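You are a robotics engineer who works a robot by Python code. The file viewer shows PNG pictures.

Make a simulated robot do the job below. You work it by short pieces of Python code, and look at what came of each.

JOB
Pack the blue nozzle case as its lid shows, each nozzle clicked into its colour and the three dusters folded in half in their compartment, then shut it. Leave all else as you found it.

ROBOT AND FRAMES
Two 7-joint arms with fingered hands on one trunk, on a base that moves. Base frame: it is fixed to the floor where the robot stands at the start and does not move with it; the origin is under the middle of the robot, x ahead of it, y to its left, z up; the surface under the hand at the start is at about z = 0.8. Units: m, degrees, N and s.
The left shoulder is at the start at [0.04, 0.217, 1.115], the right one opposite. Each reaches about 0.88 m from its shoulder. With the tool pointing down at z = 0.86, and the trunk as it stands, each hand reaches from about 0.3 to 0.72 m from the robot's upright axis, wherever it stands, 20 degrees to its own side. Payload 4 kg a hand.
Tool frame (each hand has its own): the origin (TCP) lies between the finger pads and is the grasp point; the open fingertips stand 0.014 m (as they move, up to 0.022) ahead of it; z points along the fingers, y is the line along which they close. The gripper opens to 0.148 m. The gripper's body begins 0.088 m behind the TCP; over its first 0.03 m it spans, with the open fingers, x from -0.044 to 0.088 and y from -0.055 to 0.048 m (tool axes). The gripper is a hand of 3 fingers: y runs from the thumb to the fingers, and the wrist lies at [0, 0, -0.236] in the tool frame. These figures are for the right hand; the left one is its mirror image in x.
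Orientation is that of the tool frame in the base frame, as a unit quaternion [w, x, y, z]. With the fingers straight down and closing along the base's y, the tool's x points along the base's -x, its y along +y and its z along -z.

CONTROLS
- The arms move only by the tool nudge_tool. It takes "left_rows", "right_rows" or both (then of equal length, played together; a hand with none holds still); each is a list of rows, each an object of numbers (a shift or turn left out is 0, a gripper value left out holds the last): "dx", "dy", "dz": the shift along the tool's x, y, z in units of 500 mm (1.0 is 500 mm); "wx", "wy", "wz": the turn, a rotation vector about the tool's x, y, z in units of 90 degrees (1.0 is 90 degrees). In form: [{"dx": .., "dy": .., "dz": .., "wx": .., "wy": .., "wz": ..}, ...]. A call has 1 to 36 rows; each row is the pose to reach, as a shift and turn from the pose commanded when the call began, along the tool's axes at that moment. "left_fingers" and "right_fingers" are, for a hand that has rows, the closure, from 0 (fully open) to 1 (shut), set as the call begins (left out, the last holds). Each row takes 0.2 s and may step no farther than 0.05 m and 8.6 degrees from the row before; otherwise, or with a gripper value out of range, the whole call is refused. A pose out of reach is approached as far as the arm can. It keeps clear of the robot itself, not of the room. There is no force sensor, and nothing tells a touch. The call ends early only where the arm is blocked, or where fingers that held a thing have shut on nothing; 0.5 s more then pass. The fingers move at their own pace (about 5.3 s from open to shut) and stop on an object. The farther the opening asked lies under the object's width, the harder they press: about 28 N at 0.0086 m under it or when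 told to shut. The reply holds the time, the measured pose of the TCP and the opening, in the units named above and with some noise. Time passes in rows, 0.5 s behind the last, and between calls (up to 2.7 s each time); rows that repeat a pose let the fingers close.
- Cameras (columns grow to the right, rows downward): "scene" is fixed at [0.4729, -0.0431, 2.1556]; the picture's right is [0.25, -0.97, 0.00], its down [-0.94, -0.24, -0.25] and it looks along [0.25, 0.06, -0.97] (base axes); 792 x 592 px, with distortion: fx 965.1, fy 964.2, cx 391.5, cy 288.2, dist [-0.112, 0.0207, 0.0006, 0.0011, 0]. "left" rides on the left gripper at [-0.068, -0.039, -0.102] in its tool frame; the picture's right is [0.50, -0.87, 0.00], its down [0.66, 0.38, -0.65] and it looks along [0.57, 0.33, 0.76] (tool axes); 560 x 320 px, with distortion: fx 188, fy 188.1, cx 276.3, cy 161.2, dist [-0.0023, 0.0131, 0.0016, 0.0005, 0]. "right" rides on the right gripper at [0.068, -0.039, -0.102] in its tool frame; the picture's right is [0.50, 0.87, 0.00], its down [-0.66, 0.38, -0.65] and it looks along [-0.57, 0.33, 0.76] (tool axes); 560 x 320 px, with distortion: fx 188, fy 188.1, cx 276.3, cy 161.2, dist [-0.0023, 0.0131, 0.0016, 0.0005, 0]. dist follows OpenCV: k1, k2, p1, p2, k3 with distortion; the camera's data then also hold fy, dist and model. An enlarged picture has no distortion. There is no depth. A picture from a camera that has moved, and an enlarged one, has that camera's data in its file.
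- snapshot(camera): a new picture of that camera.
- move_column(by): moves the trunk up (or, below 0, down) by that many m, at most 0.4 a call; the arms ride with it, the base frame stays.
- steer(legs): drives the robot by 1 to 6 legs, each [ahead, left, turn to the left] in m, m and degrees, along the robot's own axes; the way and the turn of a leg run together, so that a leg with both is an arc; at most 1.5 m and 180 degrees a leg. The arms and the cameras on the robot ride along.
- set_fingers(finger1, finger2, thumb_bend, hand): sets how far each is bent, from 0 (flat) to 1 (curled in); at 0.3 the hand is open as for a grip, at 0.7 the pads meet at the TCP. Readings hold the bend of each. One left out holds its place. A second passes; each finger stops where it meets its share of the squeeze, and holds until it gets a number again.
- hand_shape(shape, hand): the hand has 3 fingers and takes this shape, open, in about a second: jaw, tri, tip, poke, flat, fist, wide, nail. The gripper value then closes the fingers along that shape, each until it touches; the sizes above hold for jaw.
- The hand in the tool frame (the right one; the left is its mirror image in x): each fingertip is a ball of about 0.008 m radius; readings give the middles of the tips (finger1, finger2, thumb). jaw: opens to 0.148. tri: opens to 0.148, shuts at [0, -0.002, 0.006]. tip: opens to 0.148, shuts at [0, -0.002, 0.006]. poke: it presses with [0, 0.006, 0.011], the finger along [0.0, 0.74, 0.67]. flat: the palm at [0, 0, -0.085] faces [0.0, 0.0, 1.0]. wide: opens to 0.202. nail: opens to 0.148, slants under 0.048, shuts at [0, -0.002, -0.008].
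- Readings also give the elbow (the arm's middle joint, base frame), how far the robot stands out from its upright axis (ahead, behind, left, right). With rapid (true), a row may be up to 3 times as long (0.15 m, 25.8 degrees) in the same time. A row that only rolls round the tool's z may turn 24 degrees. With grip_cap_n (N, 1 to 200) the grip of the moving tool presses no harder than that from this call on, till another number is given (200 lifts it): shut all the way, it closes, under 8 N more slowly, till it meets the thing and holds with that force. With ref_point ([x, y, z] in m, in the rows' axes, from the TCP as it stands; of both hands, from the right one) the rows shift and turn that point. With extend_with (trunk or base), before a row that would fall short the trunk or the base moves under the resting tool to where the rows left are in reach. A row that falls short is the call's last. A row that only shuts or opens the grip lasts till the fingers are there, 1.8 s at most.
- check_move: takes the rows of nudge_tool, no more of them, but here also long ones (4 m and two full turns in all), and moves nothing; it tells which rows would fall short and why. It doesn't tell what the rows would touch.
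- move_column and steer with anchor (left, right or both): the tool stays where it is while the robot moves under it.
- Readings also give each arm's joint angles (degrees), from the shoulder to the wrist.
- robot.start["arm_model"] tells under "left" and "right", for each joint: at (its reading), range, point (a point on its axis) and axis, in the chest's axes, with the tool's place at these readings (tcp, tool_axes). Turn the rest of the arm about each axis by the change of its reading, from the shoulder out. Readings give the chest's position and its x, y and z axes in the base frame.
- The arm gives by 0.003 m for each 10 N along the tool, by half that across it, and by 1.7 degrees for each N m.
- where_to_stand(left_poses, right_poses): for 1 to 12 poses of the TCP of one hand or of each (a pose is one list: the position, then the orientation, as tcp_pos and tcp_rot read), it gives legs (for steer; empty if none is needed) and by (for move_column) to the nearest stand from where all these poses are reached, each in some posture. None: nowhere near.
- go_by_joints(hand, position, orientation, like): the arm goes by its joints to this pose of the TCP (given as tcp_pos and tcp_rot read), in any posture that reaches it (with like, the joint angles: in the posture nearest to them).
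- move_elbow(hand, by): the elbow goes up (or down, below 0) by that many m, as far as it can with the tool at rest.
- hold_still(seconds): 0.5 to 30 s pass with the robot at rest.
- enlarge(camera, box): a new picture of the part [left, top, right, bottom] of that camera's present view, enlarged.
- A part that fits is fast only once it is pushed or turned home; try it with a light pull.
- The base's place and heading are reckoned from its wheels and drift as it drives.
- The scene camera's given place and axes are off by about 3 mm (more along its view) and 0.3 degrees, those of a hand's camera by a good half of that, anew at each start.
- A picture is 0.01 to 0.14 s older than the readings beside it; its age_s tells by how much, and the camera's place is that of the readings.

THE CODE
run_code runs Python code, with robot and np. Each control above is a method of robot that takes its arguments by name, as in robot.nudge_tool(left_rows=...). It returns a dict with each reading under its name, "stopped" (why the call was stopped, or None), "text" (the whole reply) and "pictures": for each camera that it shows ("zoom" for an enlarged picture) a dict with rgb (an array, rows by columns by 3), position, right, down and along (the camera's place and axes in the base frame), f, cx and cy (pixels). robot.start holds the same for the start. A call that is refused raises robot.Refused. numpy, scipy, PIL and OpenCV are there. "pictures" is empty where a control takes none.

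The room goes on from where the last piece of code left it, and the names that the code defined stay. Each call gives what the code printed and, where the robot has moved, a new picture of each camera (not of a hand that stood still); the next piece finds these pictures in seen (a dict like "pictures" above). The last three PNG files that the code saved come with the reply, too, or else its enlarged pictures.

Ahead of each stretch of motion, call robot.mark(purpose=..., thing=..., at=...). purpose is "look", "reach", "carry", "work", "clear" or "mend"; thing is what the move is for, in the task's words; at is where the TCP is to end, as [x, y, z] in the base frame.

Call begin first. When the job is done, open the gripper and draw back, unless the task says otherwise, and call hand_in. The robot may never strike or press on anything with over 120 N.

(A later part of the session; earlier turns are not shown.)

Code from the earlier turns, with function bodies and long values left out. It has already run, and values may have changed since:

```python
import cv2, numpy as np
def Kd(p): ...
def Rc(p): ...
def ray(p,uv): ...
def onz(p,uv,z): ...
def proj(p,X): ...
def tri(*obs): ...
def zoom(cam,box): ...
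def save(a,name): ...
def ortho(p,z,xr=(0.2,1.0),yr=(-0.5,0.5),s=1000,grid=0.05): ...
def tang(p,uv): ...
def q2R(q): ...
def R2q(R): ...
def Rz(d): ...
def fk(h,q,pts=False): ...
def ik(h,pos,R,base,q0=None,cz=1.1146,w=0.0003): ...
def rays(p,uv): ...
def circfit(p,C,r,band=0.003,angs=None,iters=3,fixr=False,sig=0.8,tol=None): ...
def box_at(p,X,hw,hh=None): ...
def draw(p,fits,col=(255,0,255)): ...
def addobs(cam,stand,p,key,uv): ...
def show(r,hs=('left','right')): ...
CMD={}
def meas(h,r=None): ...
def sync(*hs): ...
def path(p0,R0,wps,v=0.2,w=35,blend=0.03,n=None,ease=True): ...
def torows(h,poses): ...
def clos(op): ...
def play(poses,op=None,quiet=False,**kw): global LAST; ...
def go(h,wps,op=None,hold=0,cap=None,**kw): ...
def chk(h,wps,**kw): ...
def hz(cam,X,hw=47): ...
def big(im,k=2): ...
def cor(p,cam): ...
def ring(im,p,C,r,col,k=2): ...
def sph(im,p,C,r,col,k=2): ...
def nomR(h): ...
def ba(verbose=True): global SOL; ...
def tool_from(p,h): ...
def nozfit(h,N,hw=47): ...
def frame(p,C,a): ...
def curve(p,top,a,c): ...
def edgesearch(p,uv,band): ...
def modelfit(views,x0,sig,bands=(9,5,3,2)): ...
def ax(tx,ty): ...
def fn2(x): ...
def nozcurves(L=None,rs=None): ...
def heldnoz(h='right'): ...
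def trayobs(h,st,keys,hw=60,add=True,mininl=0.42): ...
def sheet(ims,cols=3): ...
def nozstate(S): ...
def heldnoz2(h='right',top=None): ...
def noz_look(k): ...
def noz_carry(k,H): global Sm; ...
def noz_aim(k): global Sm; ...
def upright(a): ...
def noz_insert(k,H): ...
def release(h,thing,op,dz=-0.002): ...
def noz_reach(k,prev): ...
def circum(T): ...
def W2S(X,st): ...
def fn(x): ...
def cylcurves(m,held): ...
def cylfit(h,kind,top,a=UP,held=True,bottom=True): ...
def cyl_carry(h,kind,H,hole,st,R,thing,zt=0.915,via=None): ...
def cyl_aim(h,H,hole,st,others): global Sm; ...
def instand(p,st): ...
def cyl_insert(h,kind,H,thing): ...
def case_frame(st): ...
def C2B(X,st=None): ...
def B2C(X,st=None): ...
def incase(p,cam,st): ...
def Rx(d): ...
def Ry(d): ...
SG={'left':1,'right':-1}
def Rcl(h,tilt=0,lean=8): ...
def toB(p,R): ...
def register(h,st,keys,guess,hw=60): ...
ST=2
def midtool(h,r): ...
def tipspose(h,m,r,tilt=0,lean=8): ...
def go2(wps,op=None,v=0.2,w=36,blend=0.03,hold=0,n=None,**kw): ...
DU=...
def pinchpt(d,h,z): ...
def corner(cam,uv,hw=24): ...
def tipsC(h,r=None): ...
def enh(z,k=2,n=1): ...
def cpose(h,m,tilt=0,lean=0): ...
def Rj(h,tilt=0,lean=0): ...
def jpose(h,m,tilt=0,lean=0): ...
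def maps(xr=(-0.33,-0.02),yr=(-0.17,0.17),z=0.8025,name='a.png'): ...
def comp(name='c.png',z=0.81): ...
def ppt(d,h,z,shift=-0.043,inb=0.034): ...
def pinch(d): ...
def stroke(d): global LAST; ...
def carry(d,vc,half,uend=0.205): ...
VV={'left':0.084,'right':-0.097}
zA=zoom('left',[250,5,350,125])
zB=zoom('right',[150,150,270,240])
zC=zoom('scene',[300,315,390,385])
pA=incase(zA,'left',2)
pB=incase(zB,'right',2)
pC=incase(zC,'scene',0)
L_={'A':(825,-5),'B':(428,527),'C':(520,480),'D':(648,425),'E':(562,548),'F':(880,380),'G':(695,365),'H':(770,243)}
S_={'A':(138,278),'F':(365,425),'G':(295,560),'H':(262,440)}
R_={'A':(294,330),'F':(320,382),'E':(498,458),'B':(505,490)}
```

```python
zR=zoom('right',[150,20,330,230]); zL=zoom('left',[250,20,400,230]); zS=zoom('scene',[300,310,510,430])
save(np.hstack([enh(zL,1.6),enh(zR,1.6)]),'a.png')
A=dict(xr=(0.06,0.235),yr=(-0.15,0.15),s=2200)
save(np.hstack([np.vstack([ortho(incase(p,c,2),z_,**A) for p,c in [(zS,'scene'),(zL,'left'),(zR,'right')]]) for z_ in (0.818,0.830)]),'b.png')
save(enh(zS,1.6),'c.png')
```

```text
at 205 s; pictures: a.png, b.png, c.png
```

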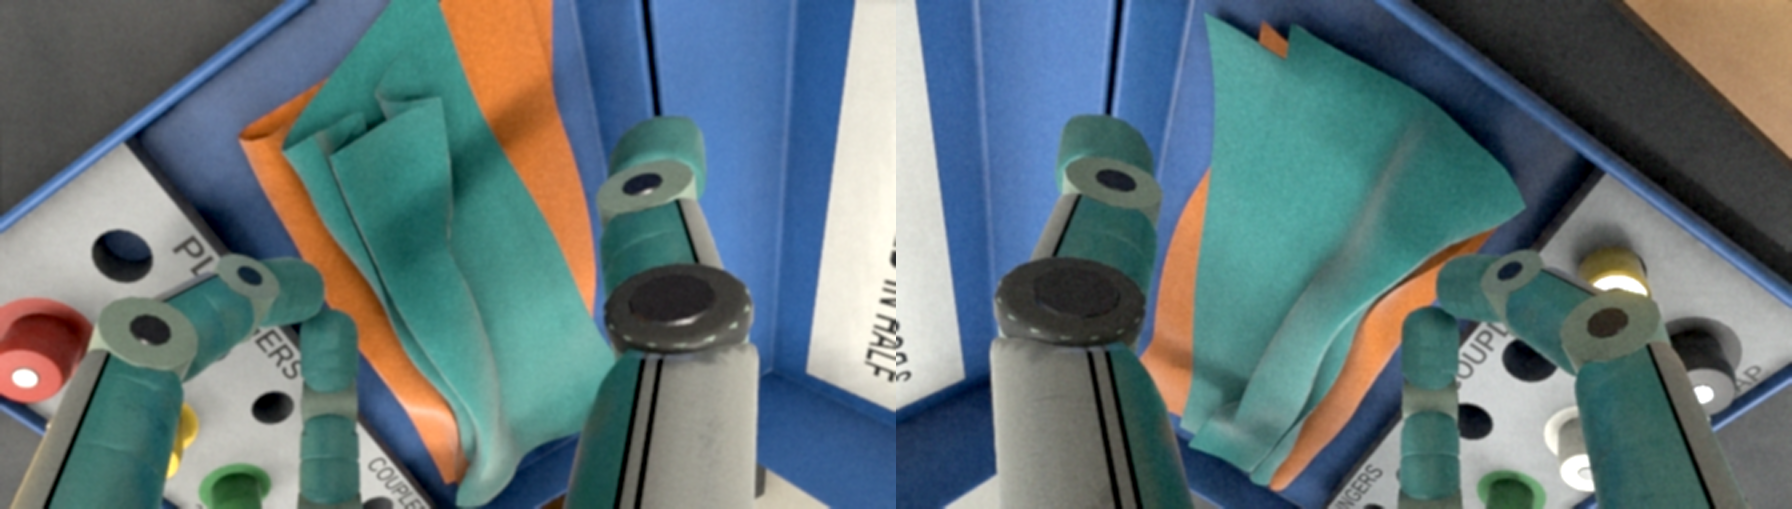

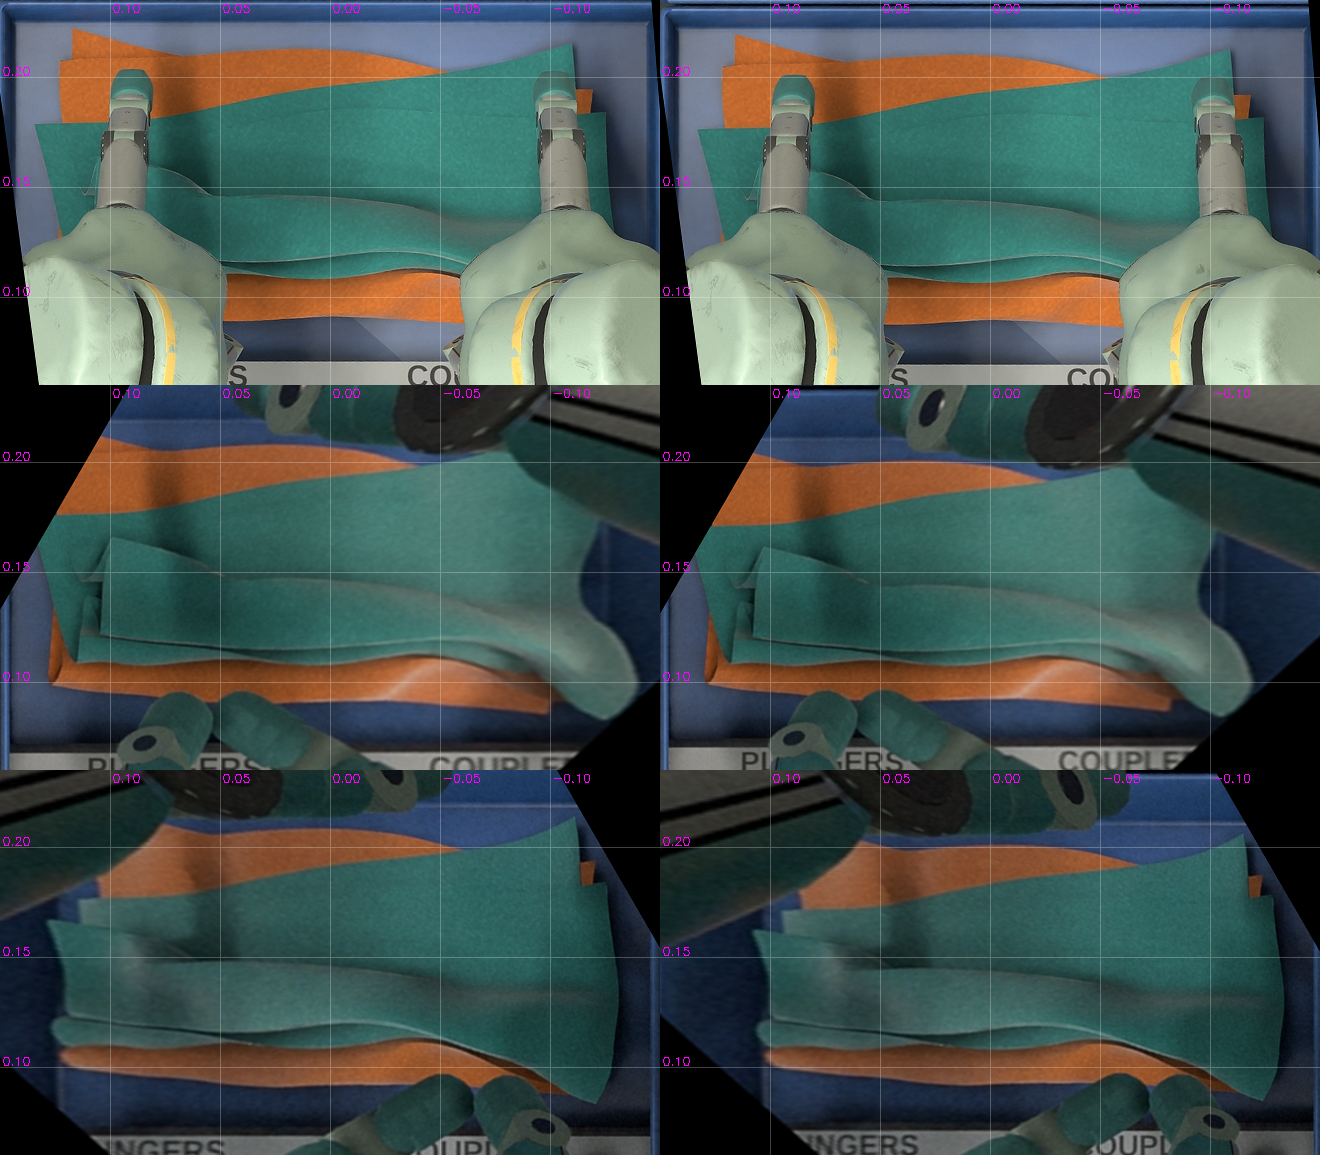

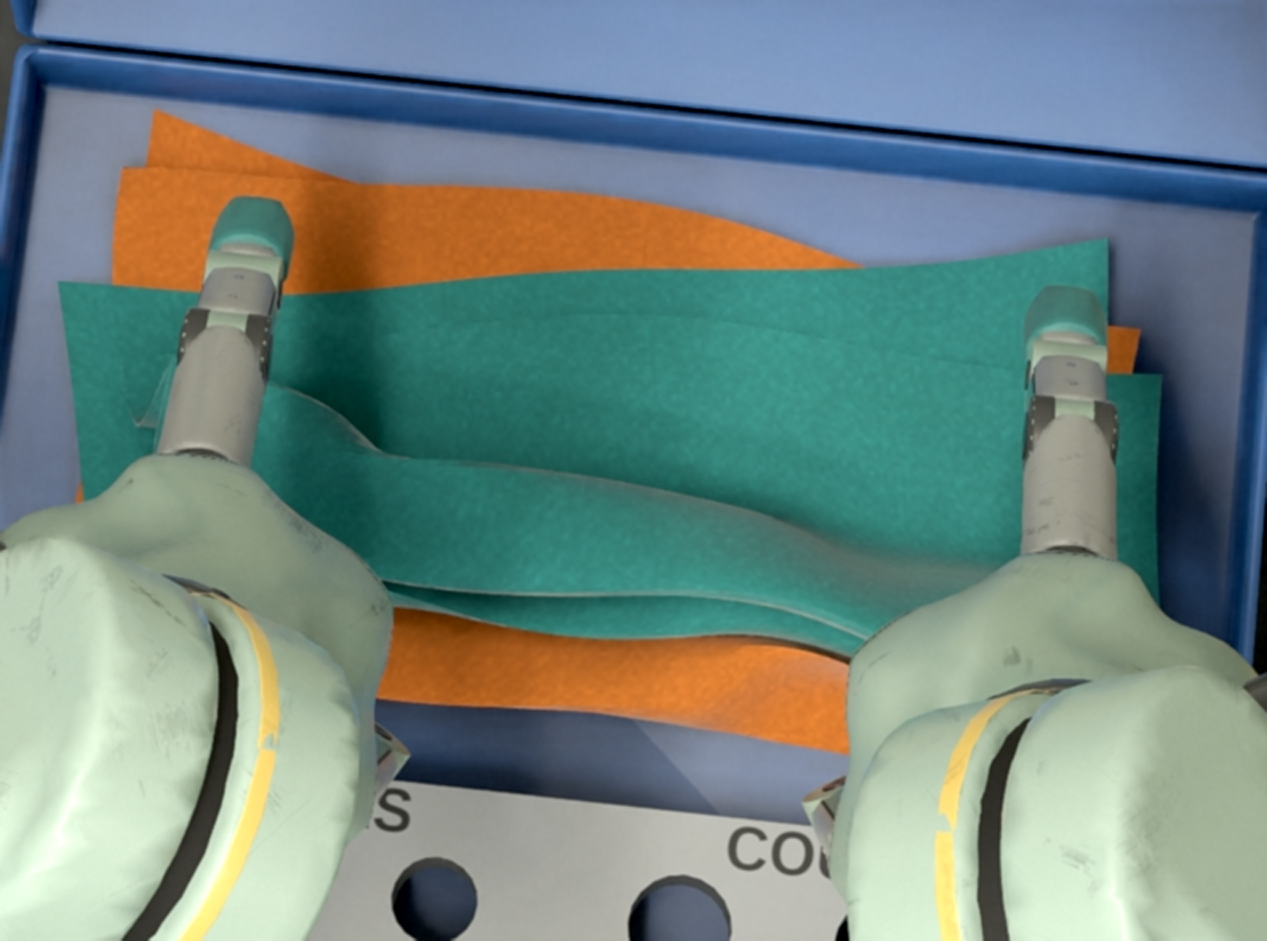

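```python
import inspect
full=robot.snapshot(camera='scene')['pictures']['scene']; save(full['rgb'],'a.png')
comp('c.png',0.818)
zL=zoom('left',[0,0,560,320]); zR=zoom('right',[0,0,560,320])
save(np.vstack([zL['rgb'],zR['rgb']]),'b.png')
print(zL['rgb'].shape, DU)
for h in SG: print(h,tipsC(h))
```

```text
(318, 560, 3) {'orange': {'left': (-0.174, 0.123), 'right': (-0.178, -0.131)}, 'yellow': {'left': (-0.174, 0.386), 'right': (-0.178, 0.132)}, 'teal': {'left': (-0.174, -0.14), 'right': (-0.178, -0.394)}}
left [[0.0907 0.0934 0.8702]
 [0.09   0.0744 0.8708]
 [0.1771 0.0841 0.8962]]
right [[ 0.09   -0.1051  0.8708]
 [ 0.09   -0.0879  0.8709]
 [ 0.1775 -0.0955  0.8969]]
at 205 s; pictures: a.png, c.png, b.png
```

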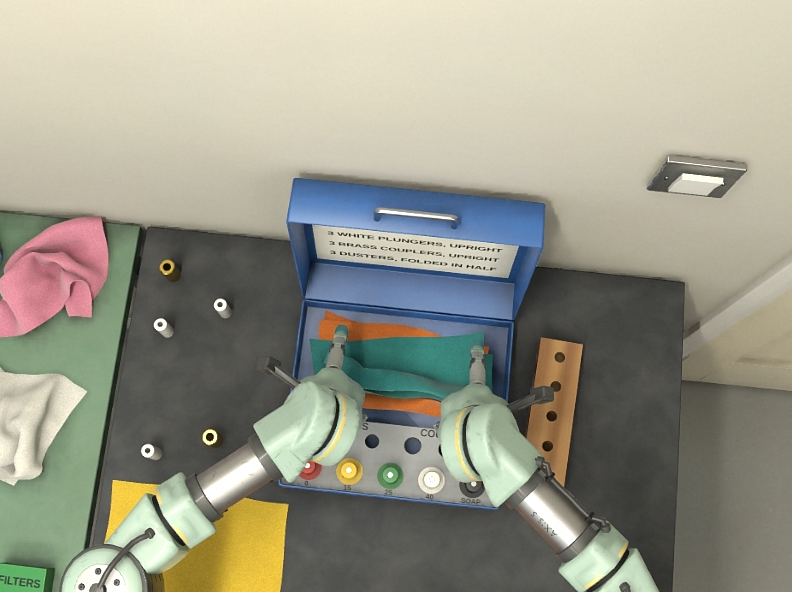

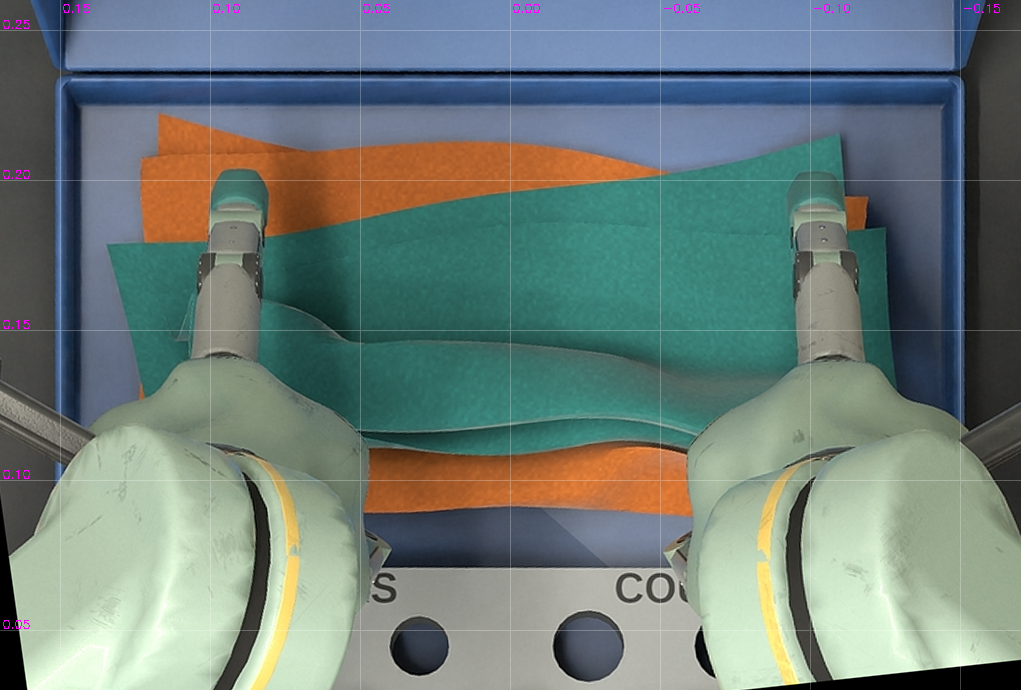

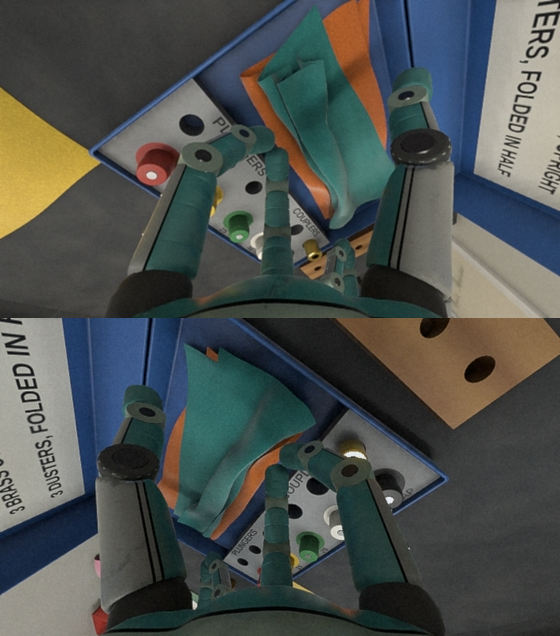

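```python
zL=zoom('left',[220,0,420,240]); zR=zoom('right',[160,10,340,240]); zS=zoom('scene',[300,300,510,430])
print(zL['rgb'].shape,zR['rgb'].shape)
def grid(z,cam,zz,us,vs,k=1.3):
    q=incase(z,cam,ST); im=enh(z,1.0).copy() if False else np.ascontiguousarray(z['rgb']).copy()
    im=np.clip(255*(im/255.)**0.7,0,255).astype(np.uint8)
    im=cv2.resize(im,None,fx=k,fy=k,interpolation=cv2.INTER_CUBIC)
    for u in us:
        for v in vs:
            p=np.ravel(proj(q,np.array([[u,v,zz]])))[:2]*k
            cv2.circle(im,(int(p[0]),int(p[1])),2,(255,0,255),-1)
            cv2.putText(im,'%d,%d'%(round(u*1000),round(v*1000)),(int(p[0])+3,int(p[1])-2),cv2.FONT_HERSHEY_SIMPLEX,0.35,(255,255,0),1)
    return im
save(grid(zL,'left',0.82,[0.1,0.125,0.15,0.175,0.2],[0.125,0.1,0.075,0.05,0]),'a.png')
save(grid(zR,'right',0.82,[0.1,0.125,0.15,0.175,0.2],[-0.125,-0.1,-0.075,-0.05,0]),'b.png')
save(grid(zS,'scene',0.82,[0.1,0.125,0.15,0.175,0.2],[-0.125,-0.1,-0.075,-0.05,0,0.05,0.075,0.1]),'c.png')
```

```text
(318, 560, 3) (318, 560, 3)
at 205 s; pictures: a.png, b.png, c.png
```

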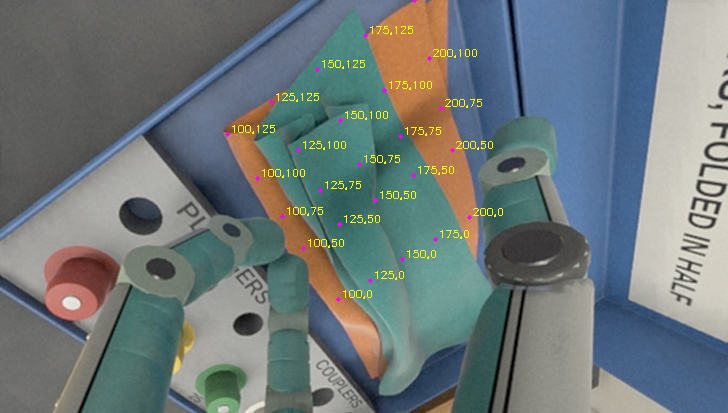

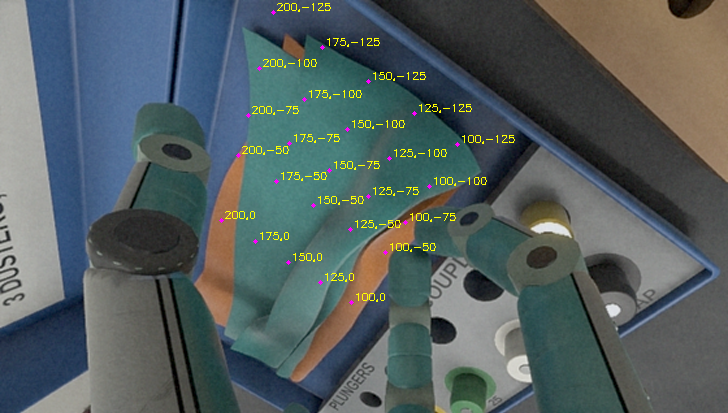

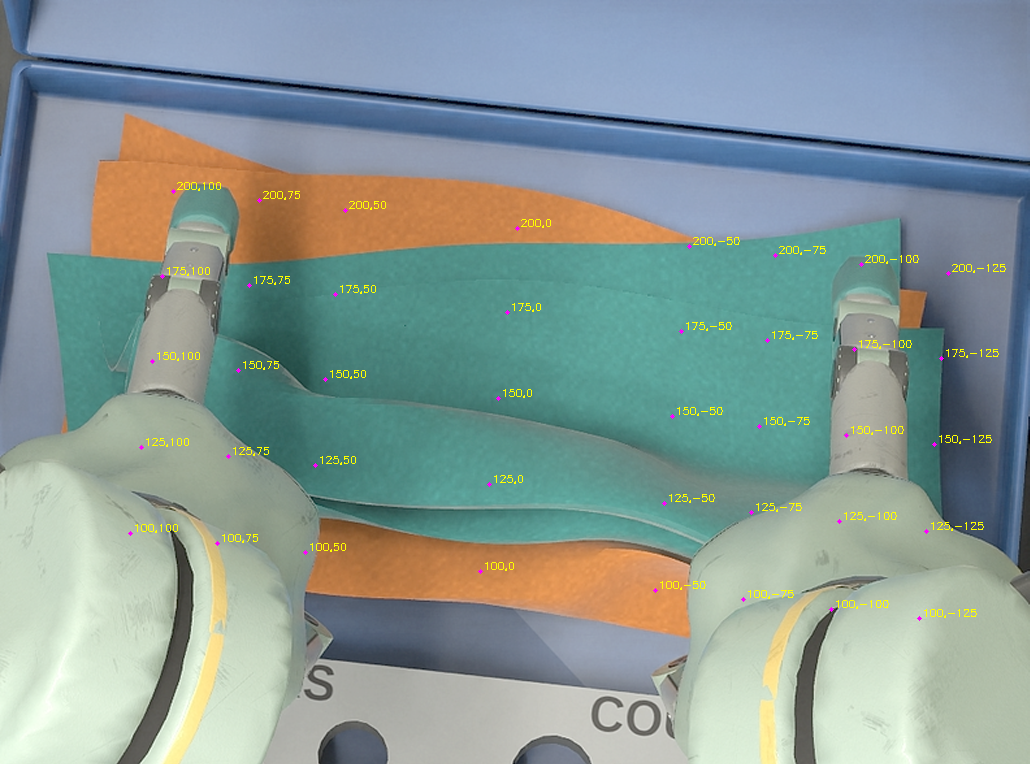

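```python
robot.mark(purpose='mend',thing='teal duster',at=jpose('left',[0.128,0.08,0.821],12)[0].tolist())
for h in SG:
    r=robot.set_fingers(thumb_bend=0.47,hand=h); LAST=r; print(h,r[h+'_bend'],r[h+'_fingertips'],r[h+'_opening'])
print(r['chest position'])
for tl,tr in [(10,8),(12,10),(14,12),(16,14)]:
    W={'left':[jpose('left',[0.128,0.08,0.85],tl),jpose('left',[0.128,0.08,0.82],tl)],'right':[jpose('right',[0.116,-0.08,0.85],tr),jpose('right',[0.116,-0.08,0.817],tr)]}
    t=robot.check_move(**{h+'_rows':torows(h,path(*CMD[h],W[h],v=0.1,n=6)) for h in SG})['text']; print(tl,tr,t[:400])
```

```text
left [0.68, 0.69, 0.47] [[-0.0095, 0.0046, 0.0062], [0.0095, 0.0052, 0.0054], [-0.0002, -0.0505, 0.0055]] 0.0419
right [0.69, 0.69, 0.47] [[0.009, 0.0054, 0.006], [-0.0082, 0.0053, 0.0059], [0.0006, -0.0506, 0.006]] 0.042
[-0.0088, -0.1012, 1.116]
10 8 every row is in reach
left fingertips at the last pose, as now bent (base frame): [[0.665, 0.087, 0.819], [0.667, 0.07, 0.818], [0.721, 0.086, 0.828]]
right fingertips at the last pose, as now bent (base frame): [[0.678, -0.09, 0.816], [0.676, -0.072, 0.816], [0.732, -0.073, 0.824]]
12 10 every row is in reach
left fingertips at the last pose, as now bent (base frame): [[0.665, 0.087, 0.818], [0.667, 0.07, 0.818], [0.72, 0.086, 0.83]]
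right fingertips at the last pose, as now bent (base frame): [[0.678, -0.09, 0.816], [0.676, -0.072, 0.816], [0.732, -0.073, 0.826]]
14 12 every row is in reach
left fingertips at the last pose, as now bent (base frame): [[0.665, 0.087, 0.818], [0.667, 0.07, 0.818], [0.72, 0.086, 0.831]]
right fingertips at the last pose, as now bent (base frame): [[0.678, -0.09, 0.816], [0.676, -0.072, 0.816], [0.731, -0.073, 0.828]]
16 14 every row is in reach
left fingertips at the last pose, as now bent (base frame): [[0.665, 0.087, 0.818], [0.667, 0.07, 0.818], [0.72, 0.086, 0.833]]
right fingertips at the last pose, as now bent (base frame): [[0.678, -0.09, 0.816], [0.676, -0.072, 0.816], [0.731, -0.073, 0.829]]
at 208 s; pictures: scene, right, left
```

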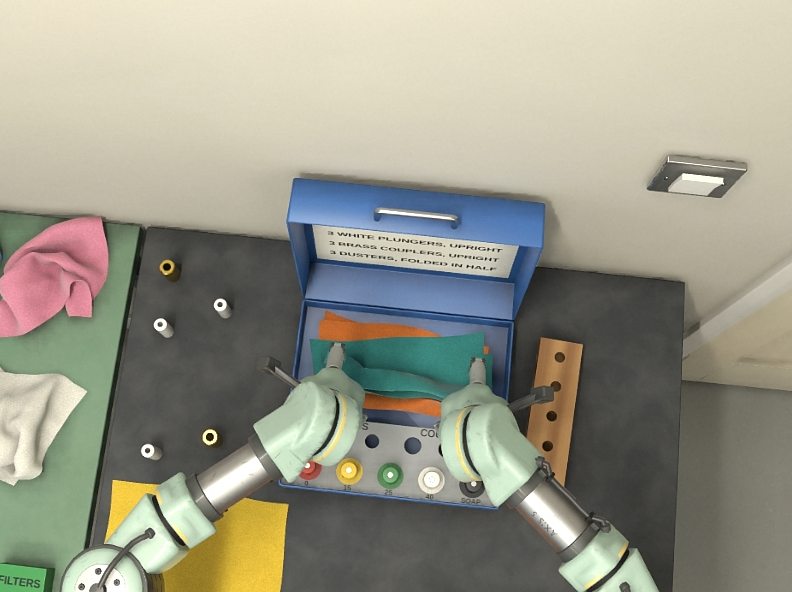

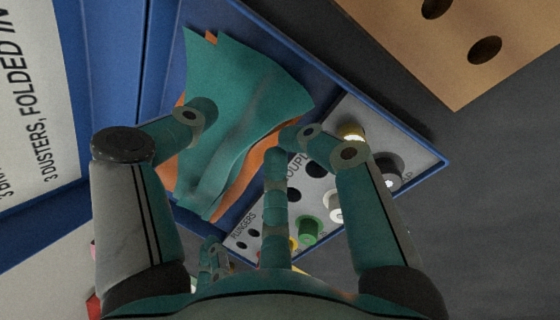

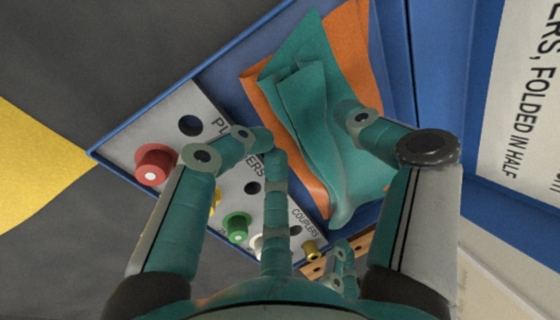

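```python
for tl,tr in [(0,-2),(2,0),(4,2),(6,4),(8,6)]:
    W={'left':[jpose('left',[0.128,0.08,0.85],tl),jpose('left',[0.128,0.08,0.822],tl)],'right':[jpose('right',[0.116,-0.08,0.85],tr),jpose('right',[0.116,-0.08,0.82],tr)]}
    t=robot.check_move(**{h+'_rows':torows(h,path(*CMD[h],W[h],v=0.1,n=7)) for h in SG})['text']; print(tl,tr,t[:700],'\n')
print(LAST['left_joint angles'],LAST['right_joint angles'])
```

```text
0 -2 left hand would fall short: row 4, 5, 6, 7 (row 4: the arm is stretched; short by 0.012 m and 5.0 degrees; no clear posture reaches the last pose from here; it does with the base 0.1 m ahead and 0.0 to the left; it does with the tool turned by [4.0, -30.0, 0.0] degrees about the base axes; with extend_with the robot looks for a place from which the rows are in reach)
right hand would fall short: row 4, 5, 6, 7 (row 4: the arm is stretched; short by 0.01 m and 5.0 degrees; no clear posture reaches the last pose from here; it does with the base 0.1 m ahead and 0.0 to the left; it does with the tool turned by [4.0, -30.0, 0.0] degrees about the base axes; with extend_with the robot looks for a  

2 0 left hand would fall short: row 4, 5, 6, 7 (row 4: the arm is stretched; short by 0.012 m and 4.0 degrees; no clear posture reaches the last pose from here; it does with the base 0.1 m ahead and 0.0 to the left; it does with the tool turned by [4.0, -30.0, 0.0] degrees about the base axes; with extend_with the robot looks for a place from which the rows are in reach)
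right hand would fall short: row 4, 5, 6, 7 (row 4: the arm is stretched; short by 0.008 m and 4.0 degrees; no clear posture reaches the last pose from here; it does with the base 0.1 m ahead and 0.0 to the left; it does with the tool turned by [4.0, -30.0, 0.0] degrees about the base axes; with extend_with the robot looks for a 

4 2 left hand would fall short: row 4, 5, 6, 7 (row 4: the arm is stretched; short by 0.009 m and 3.0 degrees; no clear posture reaches the last pose from here; it does with the base 0.1 m ahead and 0.0 to the left; it does with the tool turned by [4.0, -30.0, 0.0] degrees about the base axes; with extend_with the robot looks for a place from which the rows are in reach)
right hand would fall short: row 4, 5, 6, 7 (row 4: the arm is stretched; short by 0.007 m and 2.0 degrees; no clear posture reaches the last pose from here; it does with the base 0.1 m ahead and 0.0 to the left; it does with the tool turned by [4.0, -30.0, 0.0] degrees about the base axes; with extend_with the robot looks for a 

6 4 left hand would fall short: row 4, 5, 6, 7 (row 4: the arm is stretched; short by 0.005 m and 1.0 degrees; no clear posture reaches the last pose from here; it does with the base 0.1 m ahead and 0.0 to the left; it does with the tool turned by [2.0, -15.0, 0.0] degrees about the base axes; with extend_with the robot looks for a place from which the rows are in reach)
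right hand would fall short: row 4, 5, 6, 7 (row 4: the arm is stretched; short by 0.004 m and 1.0 degrees; no clear posture reaches the last pose from here; it does with the base 0.1 m ahead and 0.0 to the left; it does with the tool turned by [2.0, -15.0, 0.0] degrees about the base axes; with extend_with the robot looks for a 

8 6 every row is in reach
left fingertips at the last pose, as now bent (base frame): [[0.665, 0.087, 0.821], [0.667, 0.07, 0.821], [0.721, 0.086, 0.828]]
right fingertips at the last pose, as now bent (base frame): [[0.678, -0.09, 0.819], [0.676, -0.072, 0.819], [0.732, -0.073, 0.825]] 

[88.2, 14.8, -87.9, 65.2, -134.2, 96.8, 21.8] [87.3, 15.8, -86.3, 66.1, -135.9, 97.6, 21.2]
at 208 s; pictures: scene
```

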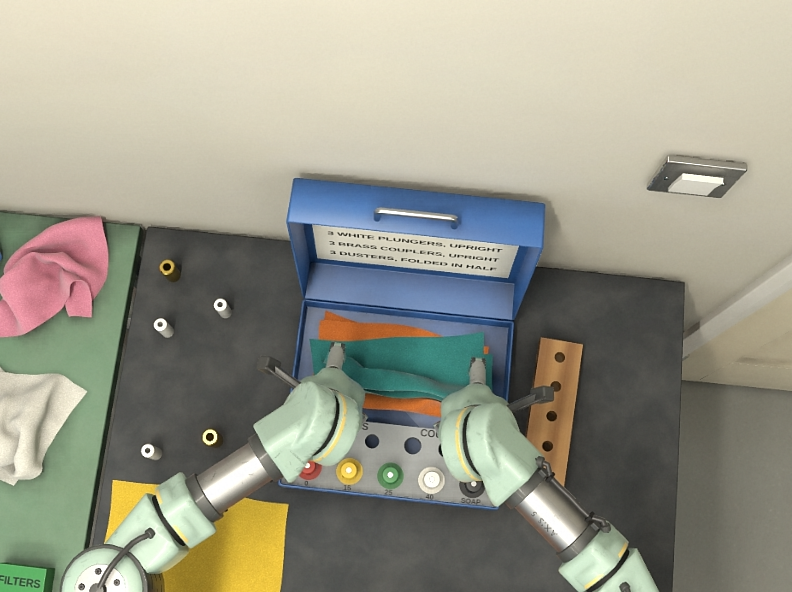

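```python
W={'left':[jpose('left',[0.127,0.082,0.85],9),jpose('left',[0.127,0.082,0.8215],8.3)],'right':[jpose('right',[0.116,-0.08,0.85],7),jpose('right',[0.116,-0.08,0.8205],6.3)]}
r=go2(W,v=0.07,blend=0.012)
for h in SG: print(h,tipsC(h),r[h+'_bend'])
def both(k=1.4):
    zL=zoom('left',[190,50,400,220]); zR=zoom('right',[160,50,370,220])
    save(np.vstack([enh(zL,k),enh(zR,k)]),'a.png'); return zL,zR
zL,zR=both()
```

```text
left t 209.8 rows 7 at [0.6725 0.0806 0.8268] err mm [ 2.9 -0.6 -0.6] deg [ 0.15  0.1  -0.11] open 0.0413 q [  85.   -2.  -88.   22. -126.   94.   -3.] chest z 1.116
right t 209.8 rows 7 at [ 0.6836 -0.0787  0.8261] err mm [ 2.2  2.  -0.4] deg [-0.03 -0.13  0.11] open 0.0414 q [  85.   -2.  -87.   25. -127.   97.   -2.] chest z 1.116
left [[0.1253 0.0905 0.82  ]
 [0.1246 0.0715 0.8207]
 [0.1797 0.0811 0.8286]] [0.69, 0.69, 0.47]
right [[ 0.1131 -0.0873  0.8195]
 [ 0.1131 -0.0701  0.8196]
 [ 0.1687 -0.0788  0.8258]] [0.69, 0.69, 0.47]
at 210 s; pictures: scene, right, left, a.png
```

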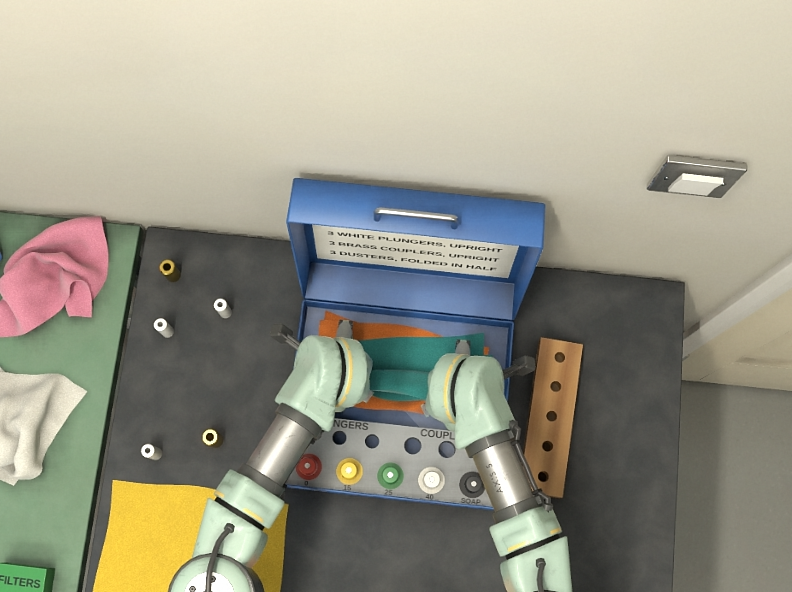

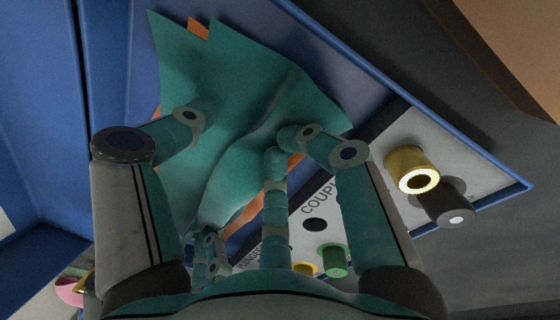

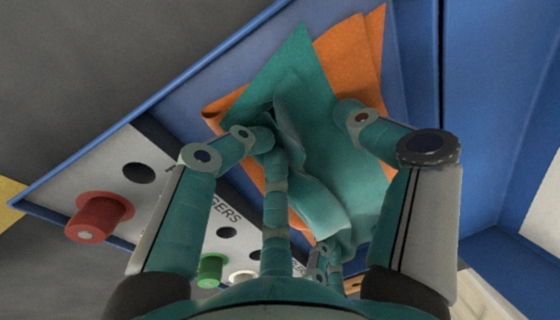

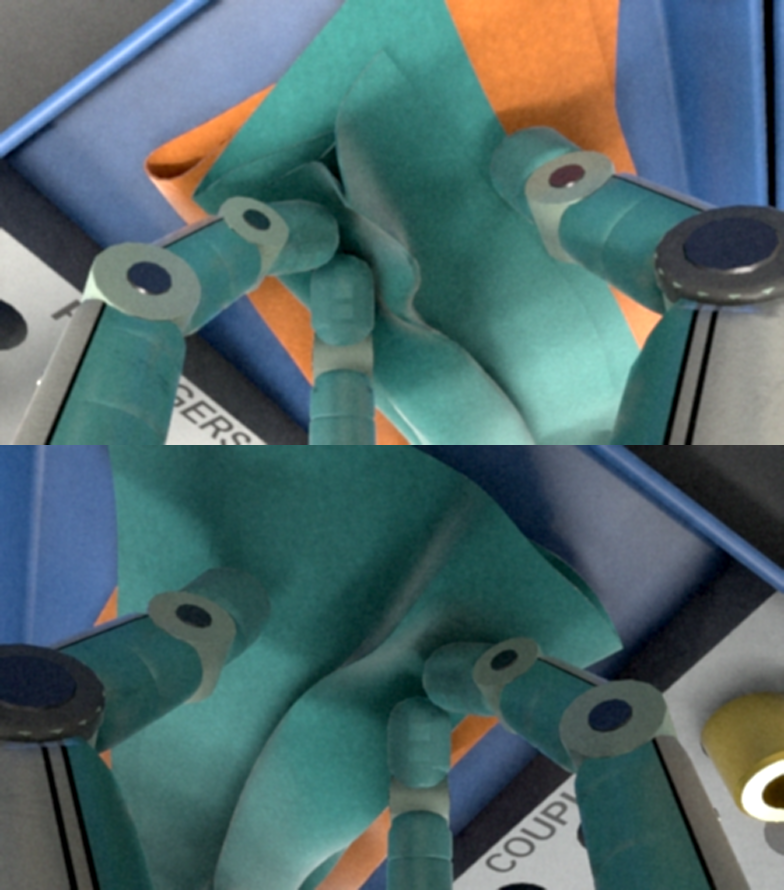

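```python
for h in SG:
    r=robot.set_fingers(thumb_bend=0.61,hand=h); LAST=r; print(h,r[h+'_bend'],r[h+'_opening']); print(tipsC(h))
zL,zR=both()
```

```text
left [0.69, 0.69, 0.61] 0.0166
[[0.1253 0.0906 0.82  ]
 [0.1246 0.0716 0.8207]
 [0.1544 0.0807 0.8239]]
right [0.69, 0.69, 0.62] 0.016
[[ 0.1131 -0.0872  0.8195]
 [ 0.1131 -0.07    0.8196]
 [ 0.143  -0.0774  0.8225]]
at 212 s; pictures: scene, right, left, a.png
```

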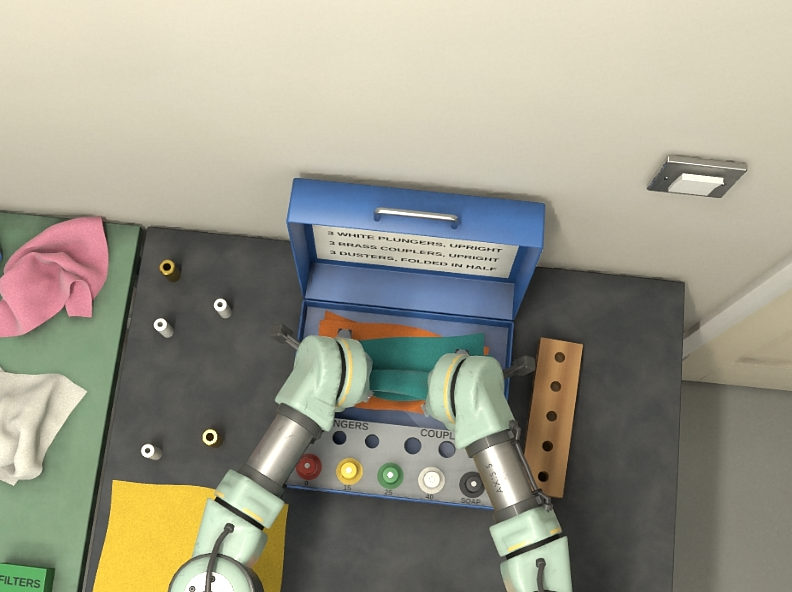

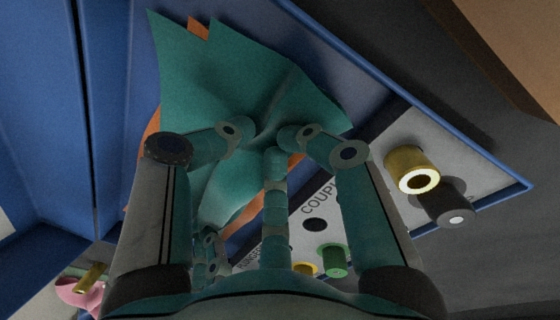

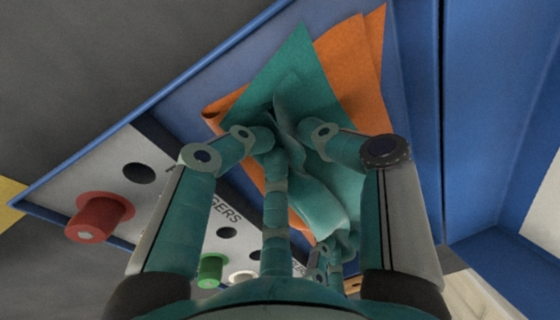

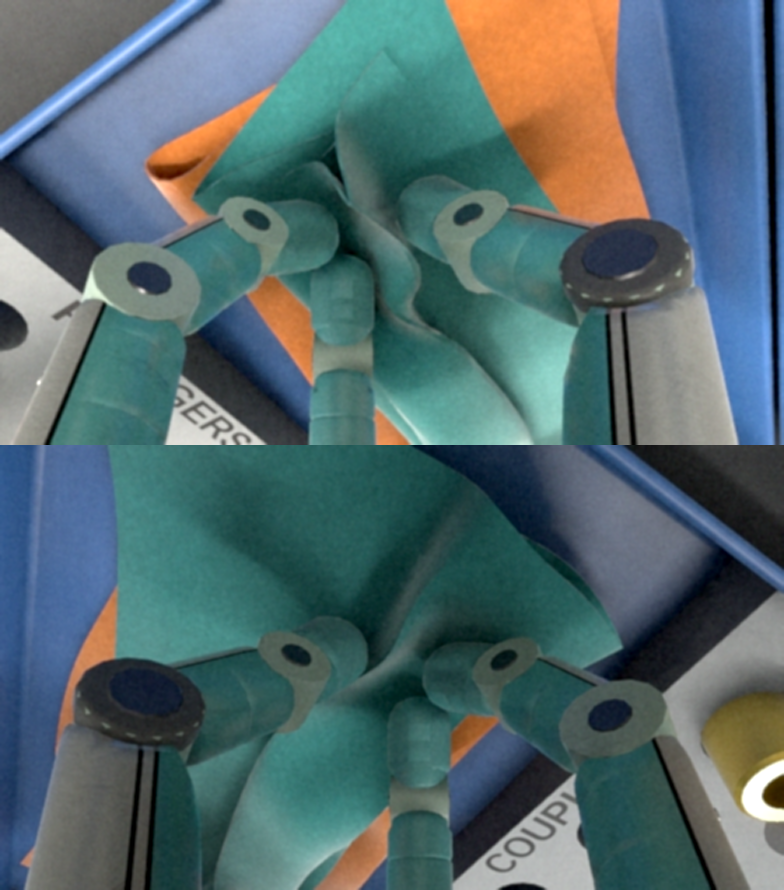

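```python
for h in SG:
    r=robot.set_fingers(thumb_bend=0.76,hand=h); LAST=r; print(h,r[h+'_bend'],r[h+'_opening']); print(tipsC(h))
zL,zR=both()
```

```text
left [0.68, 0.68, 0.69] 0.0029
[[0.1226 0.0905 0.8183]
 [0.1214 0.0727 0.8191]
 [0.1364 0.0814 0.8231]]
right [0.68, 0.68, 0.72] 0.0
[[ 0.1115 -0.0878  0.8182]
 [ 0.1115 -0.0678  0.8192]
 [ 0.1186 -0.0784  0.8249]]
at 214 s; pictures: scene, right, left, a.png
```

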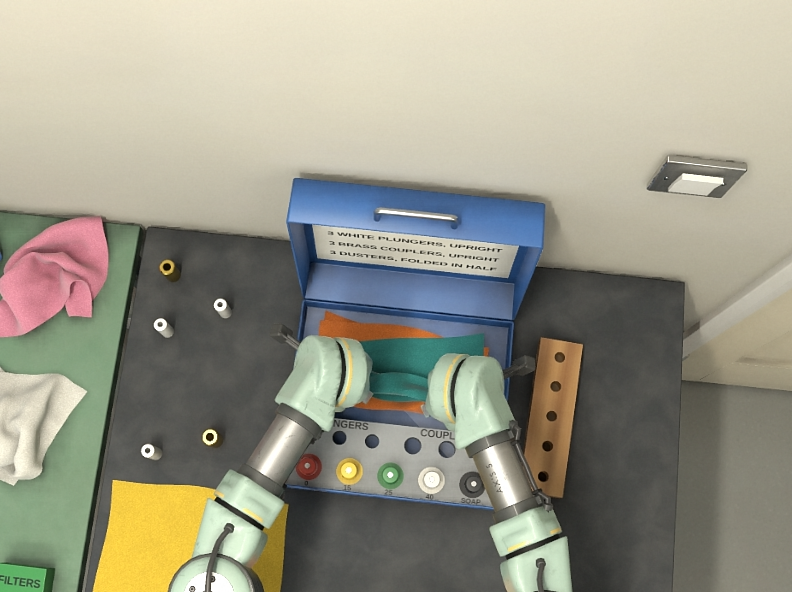

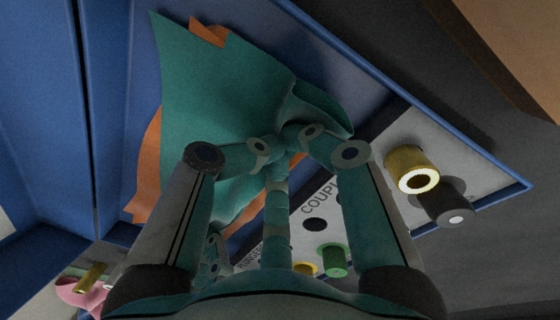

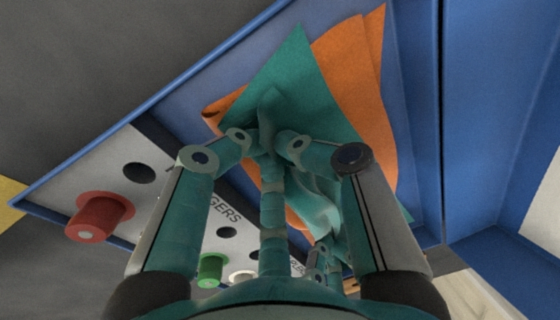

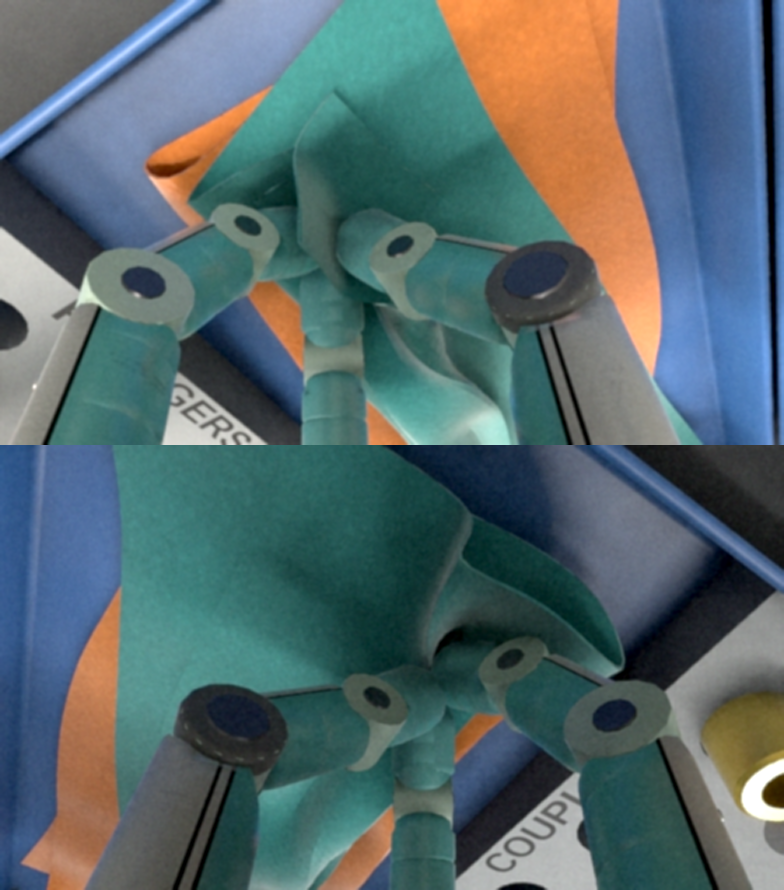

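```python
W={'left':[jpose('left',[0.124,0.082,0.849],10)],'right':[jpose('right',[0.114,-0.08,0.847],8)]}
r=go2(W,v=0.05,blend=0.012)
for h in SG: print(h,tipsC(h),r[h+'_bend'],r[h+'_opening'])
zL,zR=both()
```

```text
left t 215.9 rows 5 at [0.6662 0.0806 0.8547] err mm [-0.2 -0.1 -0.2] deg [ 0.33  0.67 -0.16] open 0.0029 q [  87.    4.  -89.   37. -127.   96.    4.] chest z 1.116
right t 215.9 rows 5 at [ 0.6786 -0.0806  0.853 ] err mm [-0.7  0.4  0.1] deg [0.07 0.04 0.2 ] open 0.0 q [  87.    4.  -88.   39. -128.   99.    5.] chest z 1.116
left [[0.1149 0.0914 0.8458]
 [0.1151 0.0749 0.8469]
 [0.1307 0.0823 0.8521]] [0.67, 0.68, 0.69] 0.0029
right [[ 0.1068 -0.0889  0.8463]
 [ 0.1061 -0.0692  0.8454]
 [ 0.1134 -0.0796  0.8516]] [0.68, 0.68, 0.73] 0.0
at 216 s; pictures: scene, right, left, a.png
```

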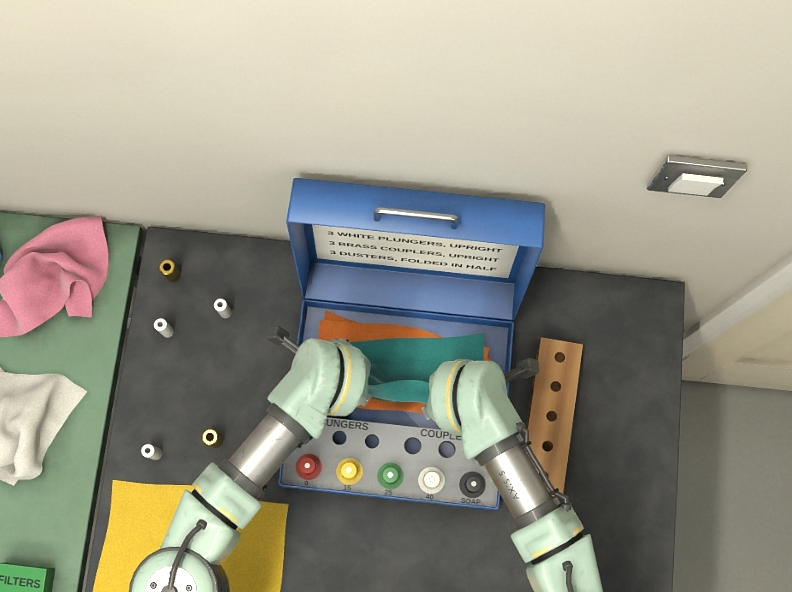

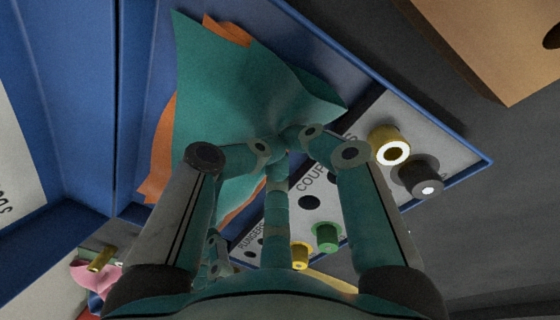

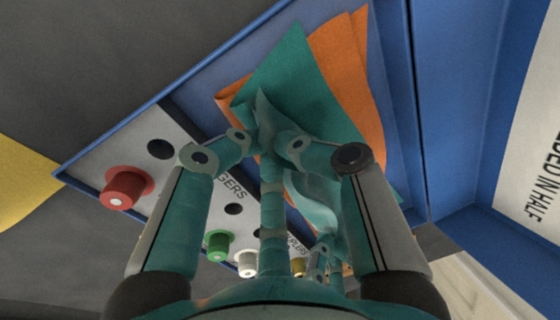

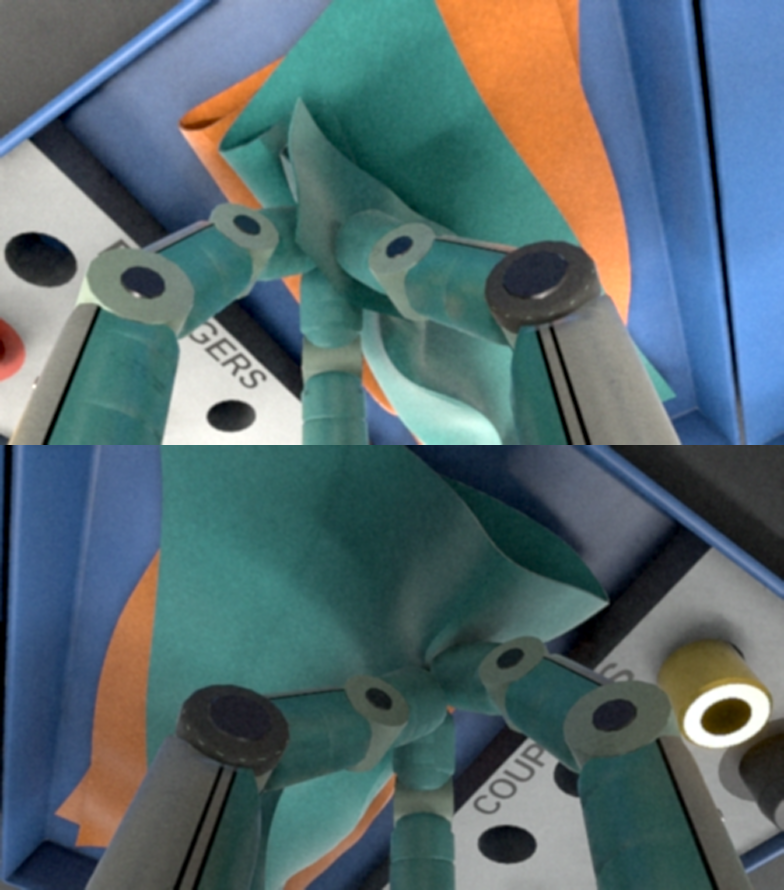

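```python
W={'left':[jpose('left',[0.115,0.082,0.915],14)],'right':[jpose('right',[0.112,-0.08,0.915],14)]}
r=go2(W,v=0.08,blend=0.012)
for h in SG: print(h,tipsC(h),r[h+'_bend'],r[h+'_opening'])
zL,zR=both()
```

```text
left t 218.7 rows 7 at [0.6572 0.0789 0.9201] err mm [ 0.1 -0.5 -0.7] deg [0.28 0.33 0.2 ] open 0.003 q [  93.   10.  -89.   53. -129.  100.   12.] chest z 1.116
right t 218.7 rows 7 at [ 0.676  -0.081   0.9211] err mm [-0.7  0.4  0.3] deg [-0.27  0.05  0.13] open 0.0 q [  93.   10.  -88.   54. -131.  101.   13.] chest z 1.116
left [[0.1064 0.0909 0.9106]
 [0.1066 0.0744 0.9118]
 [0.1217 0.0819 0.9181]] [0.67, 0.68, 0.69] 0.003
right [[ 0.1049 -0.0889  0.9139]
 [ 0.1043 -0.0693  0.9128]
 [ 0.1109 -0.0796  0.9198]] [0.67, 0.68, 0.73] 0.0
at 219 s; pictures: scene, right, left, a.png
```

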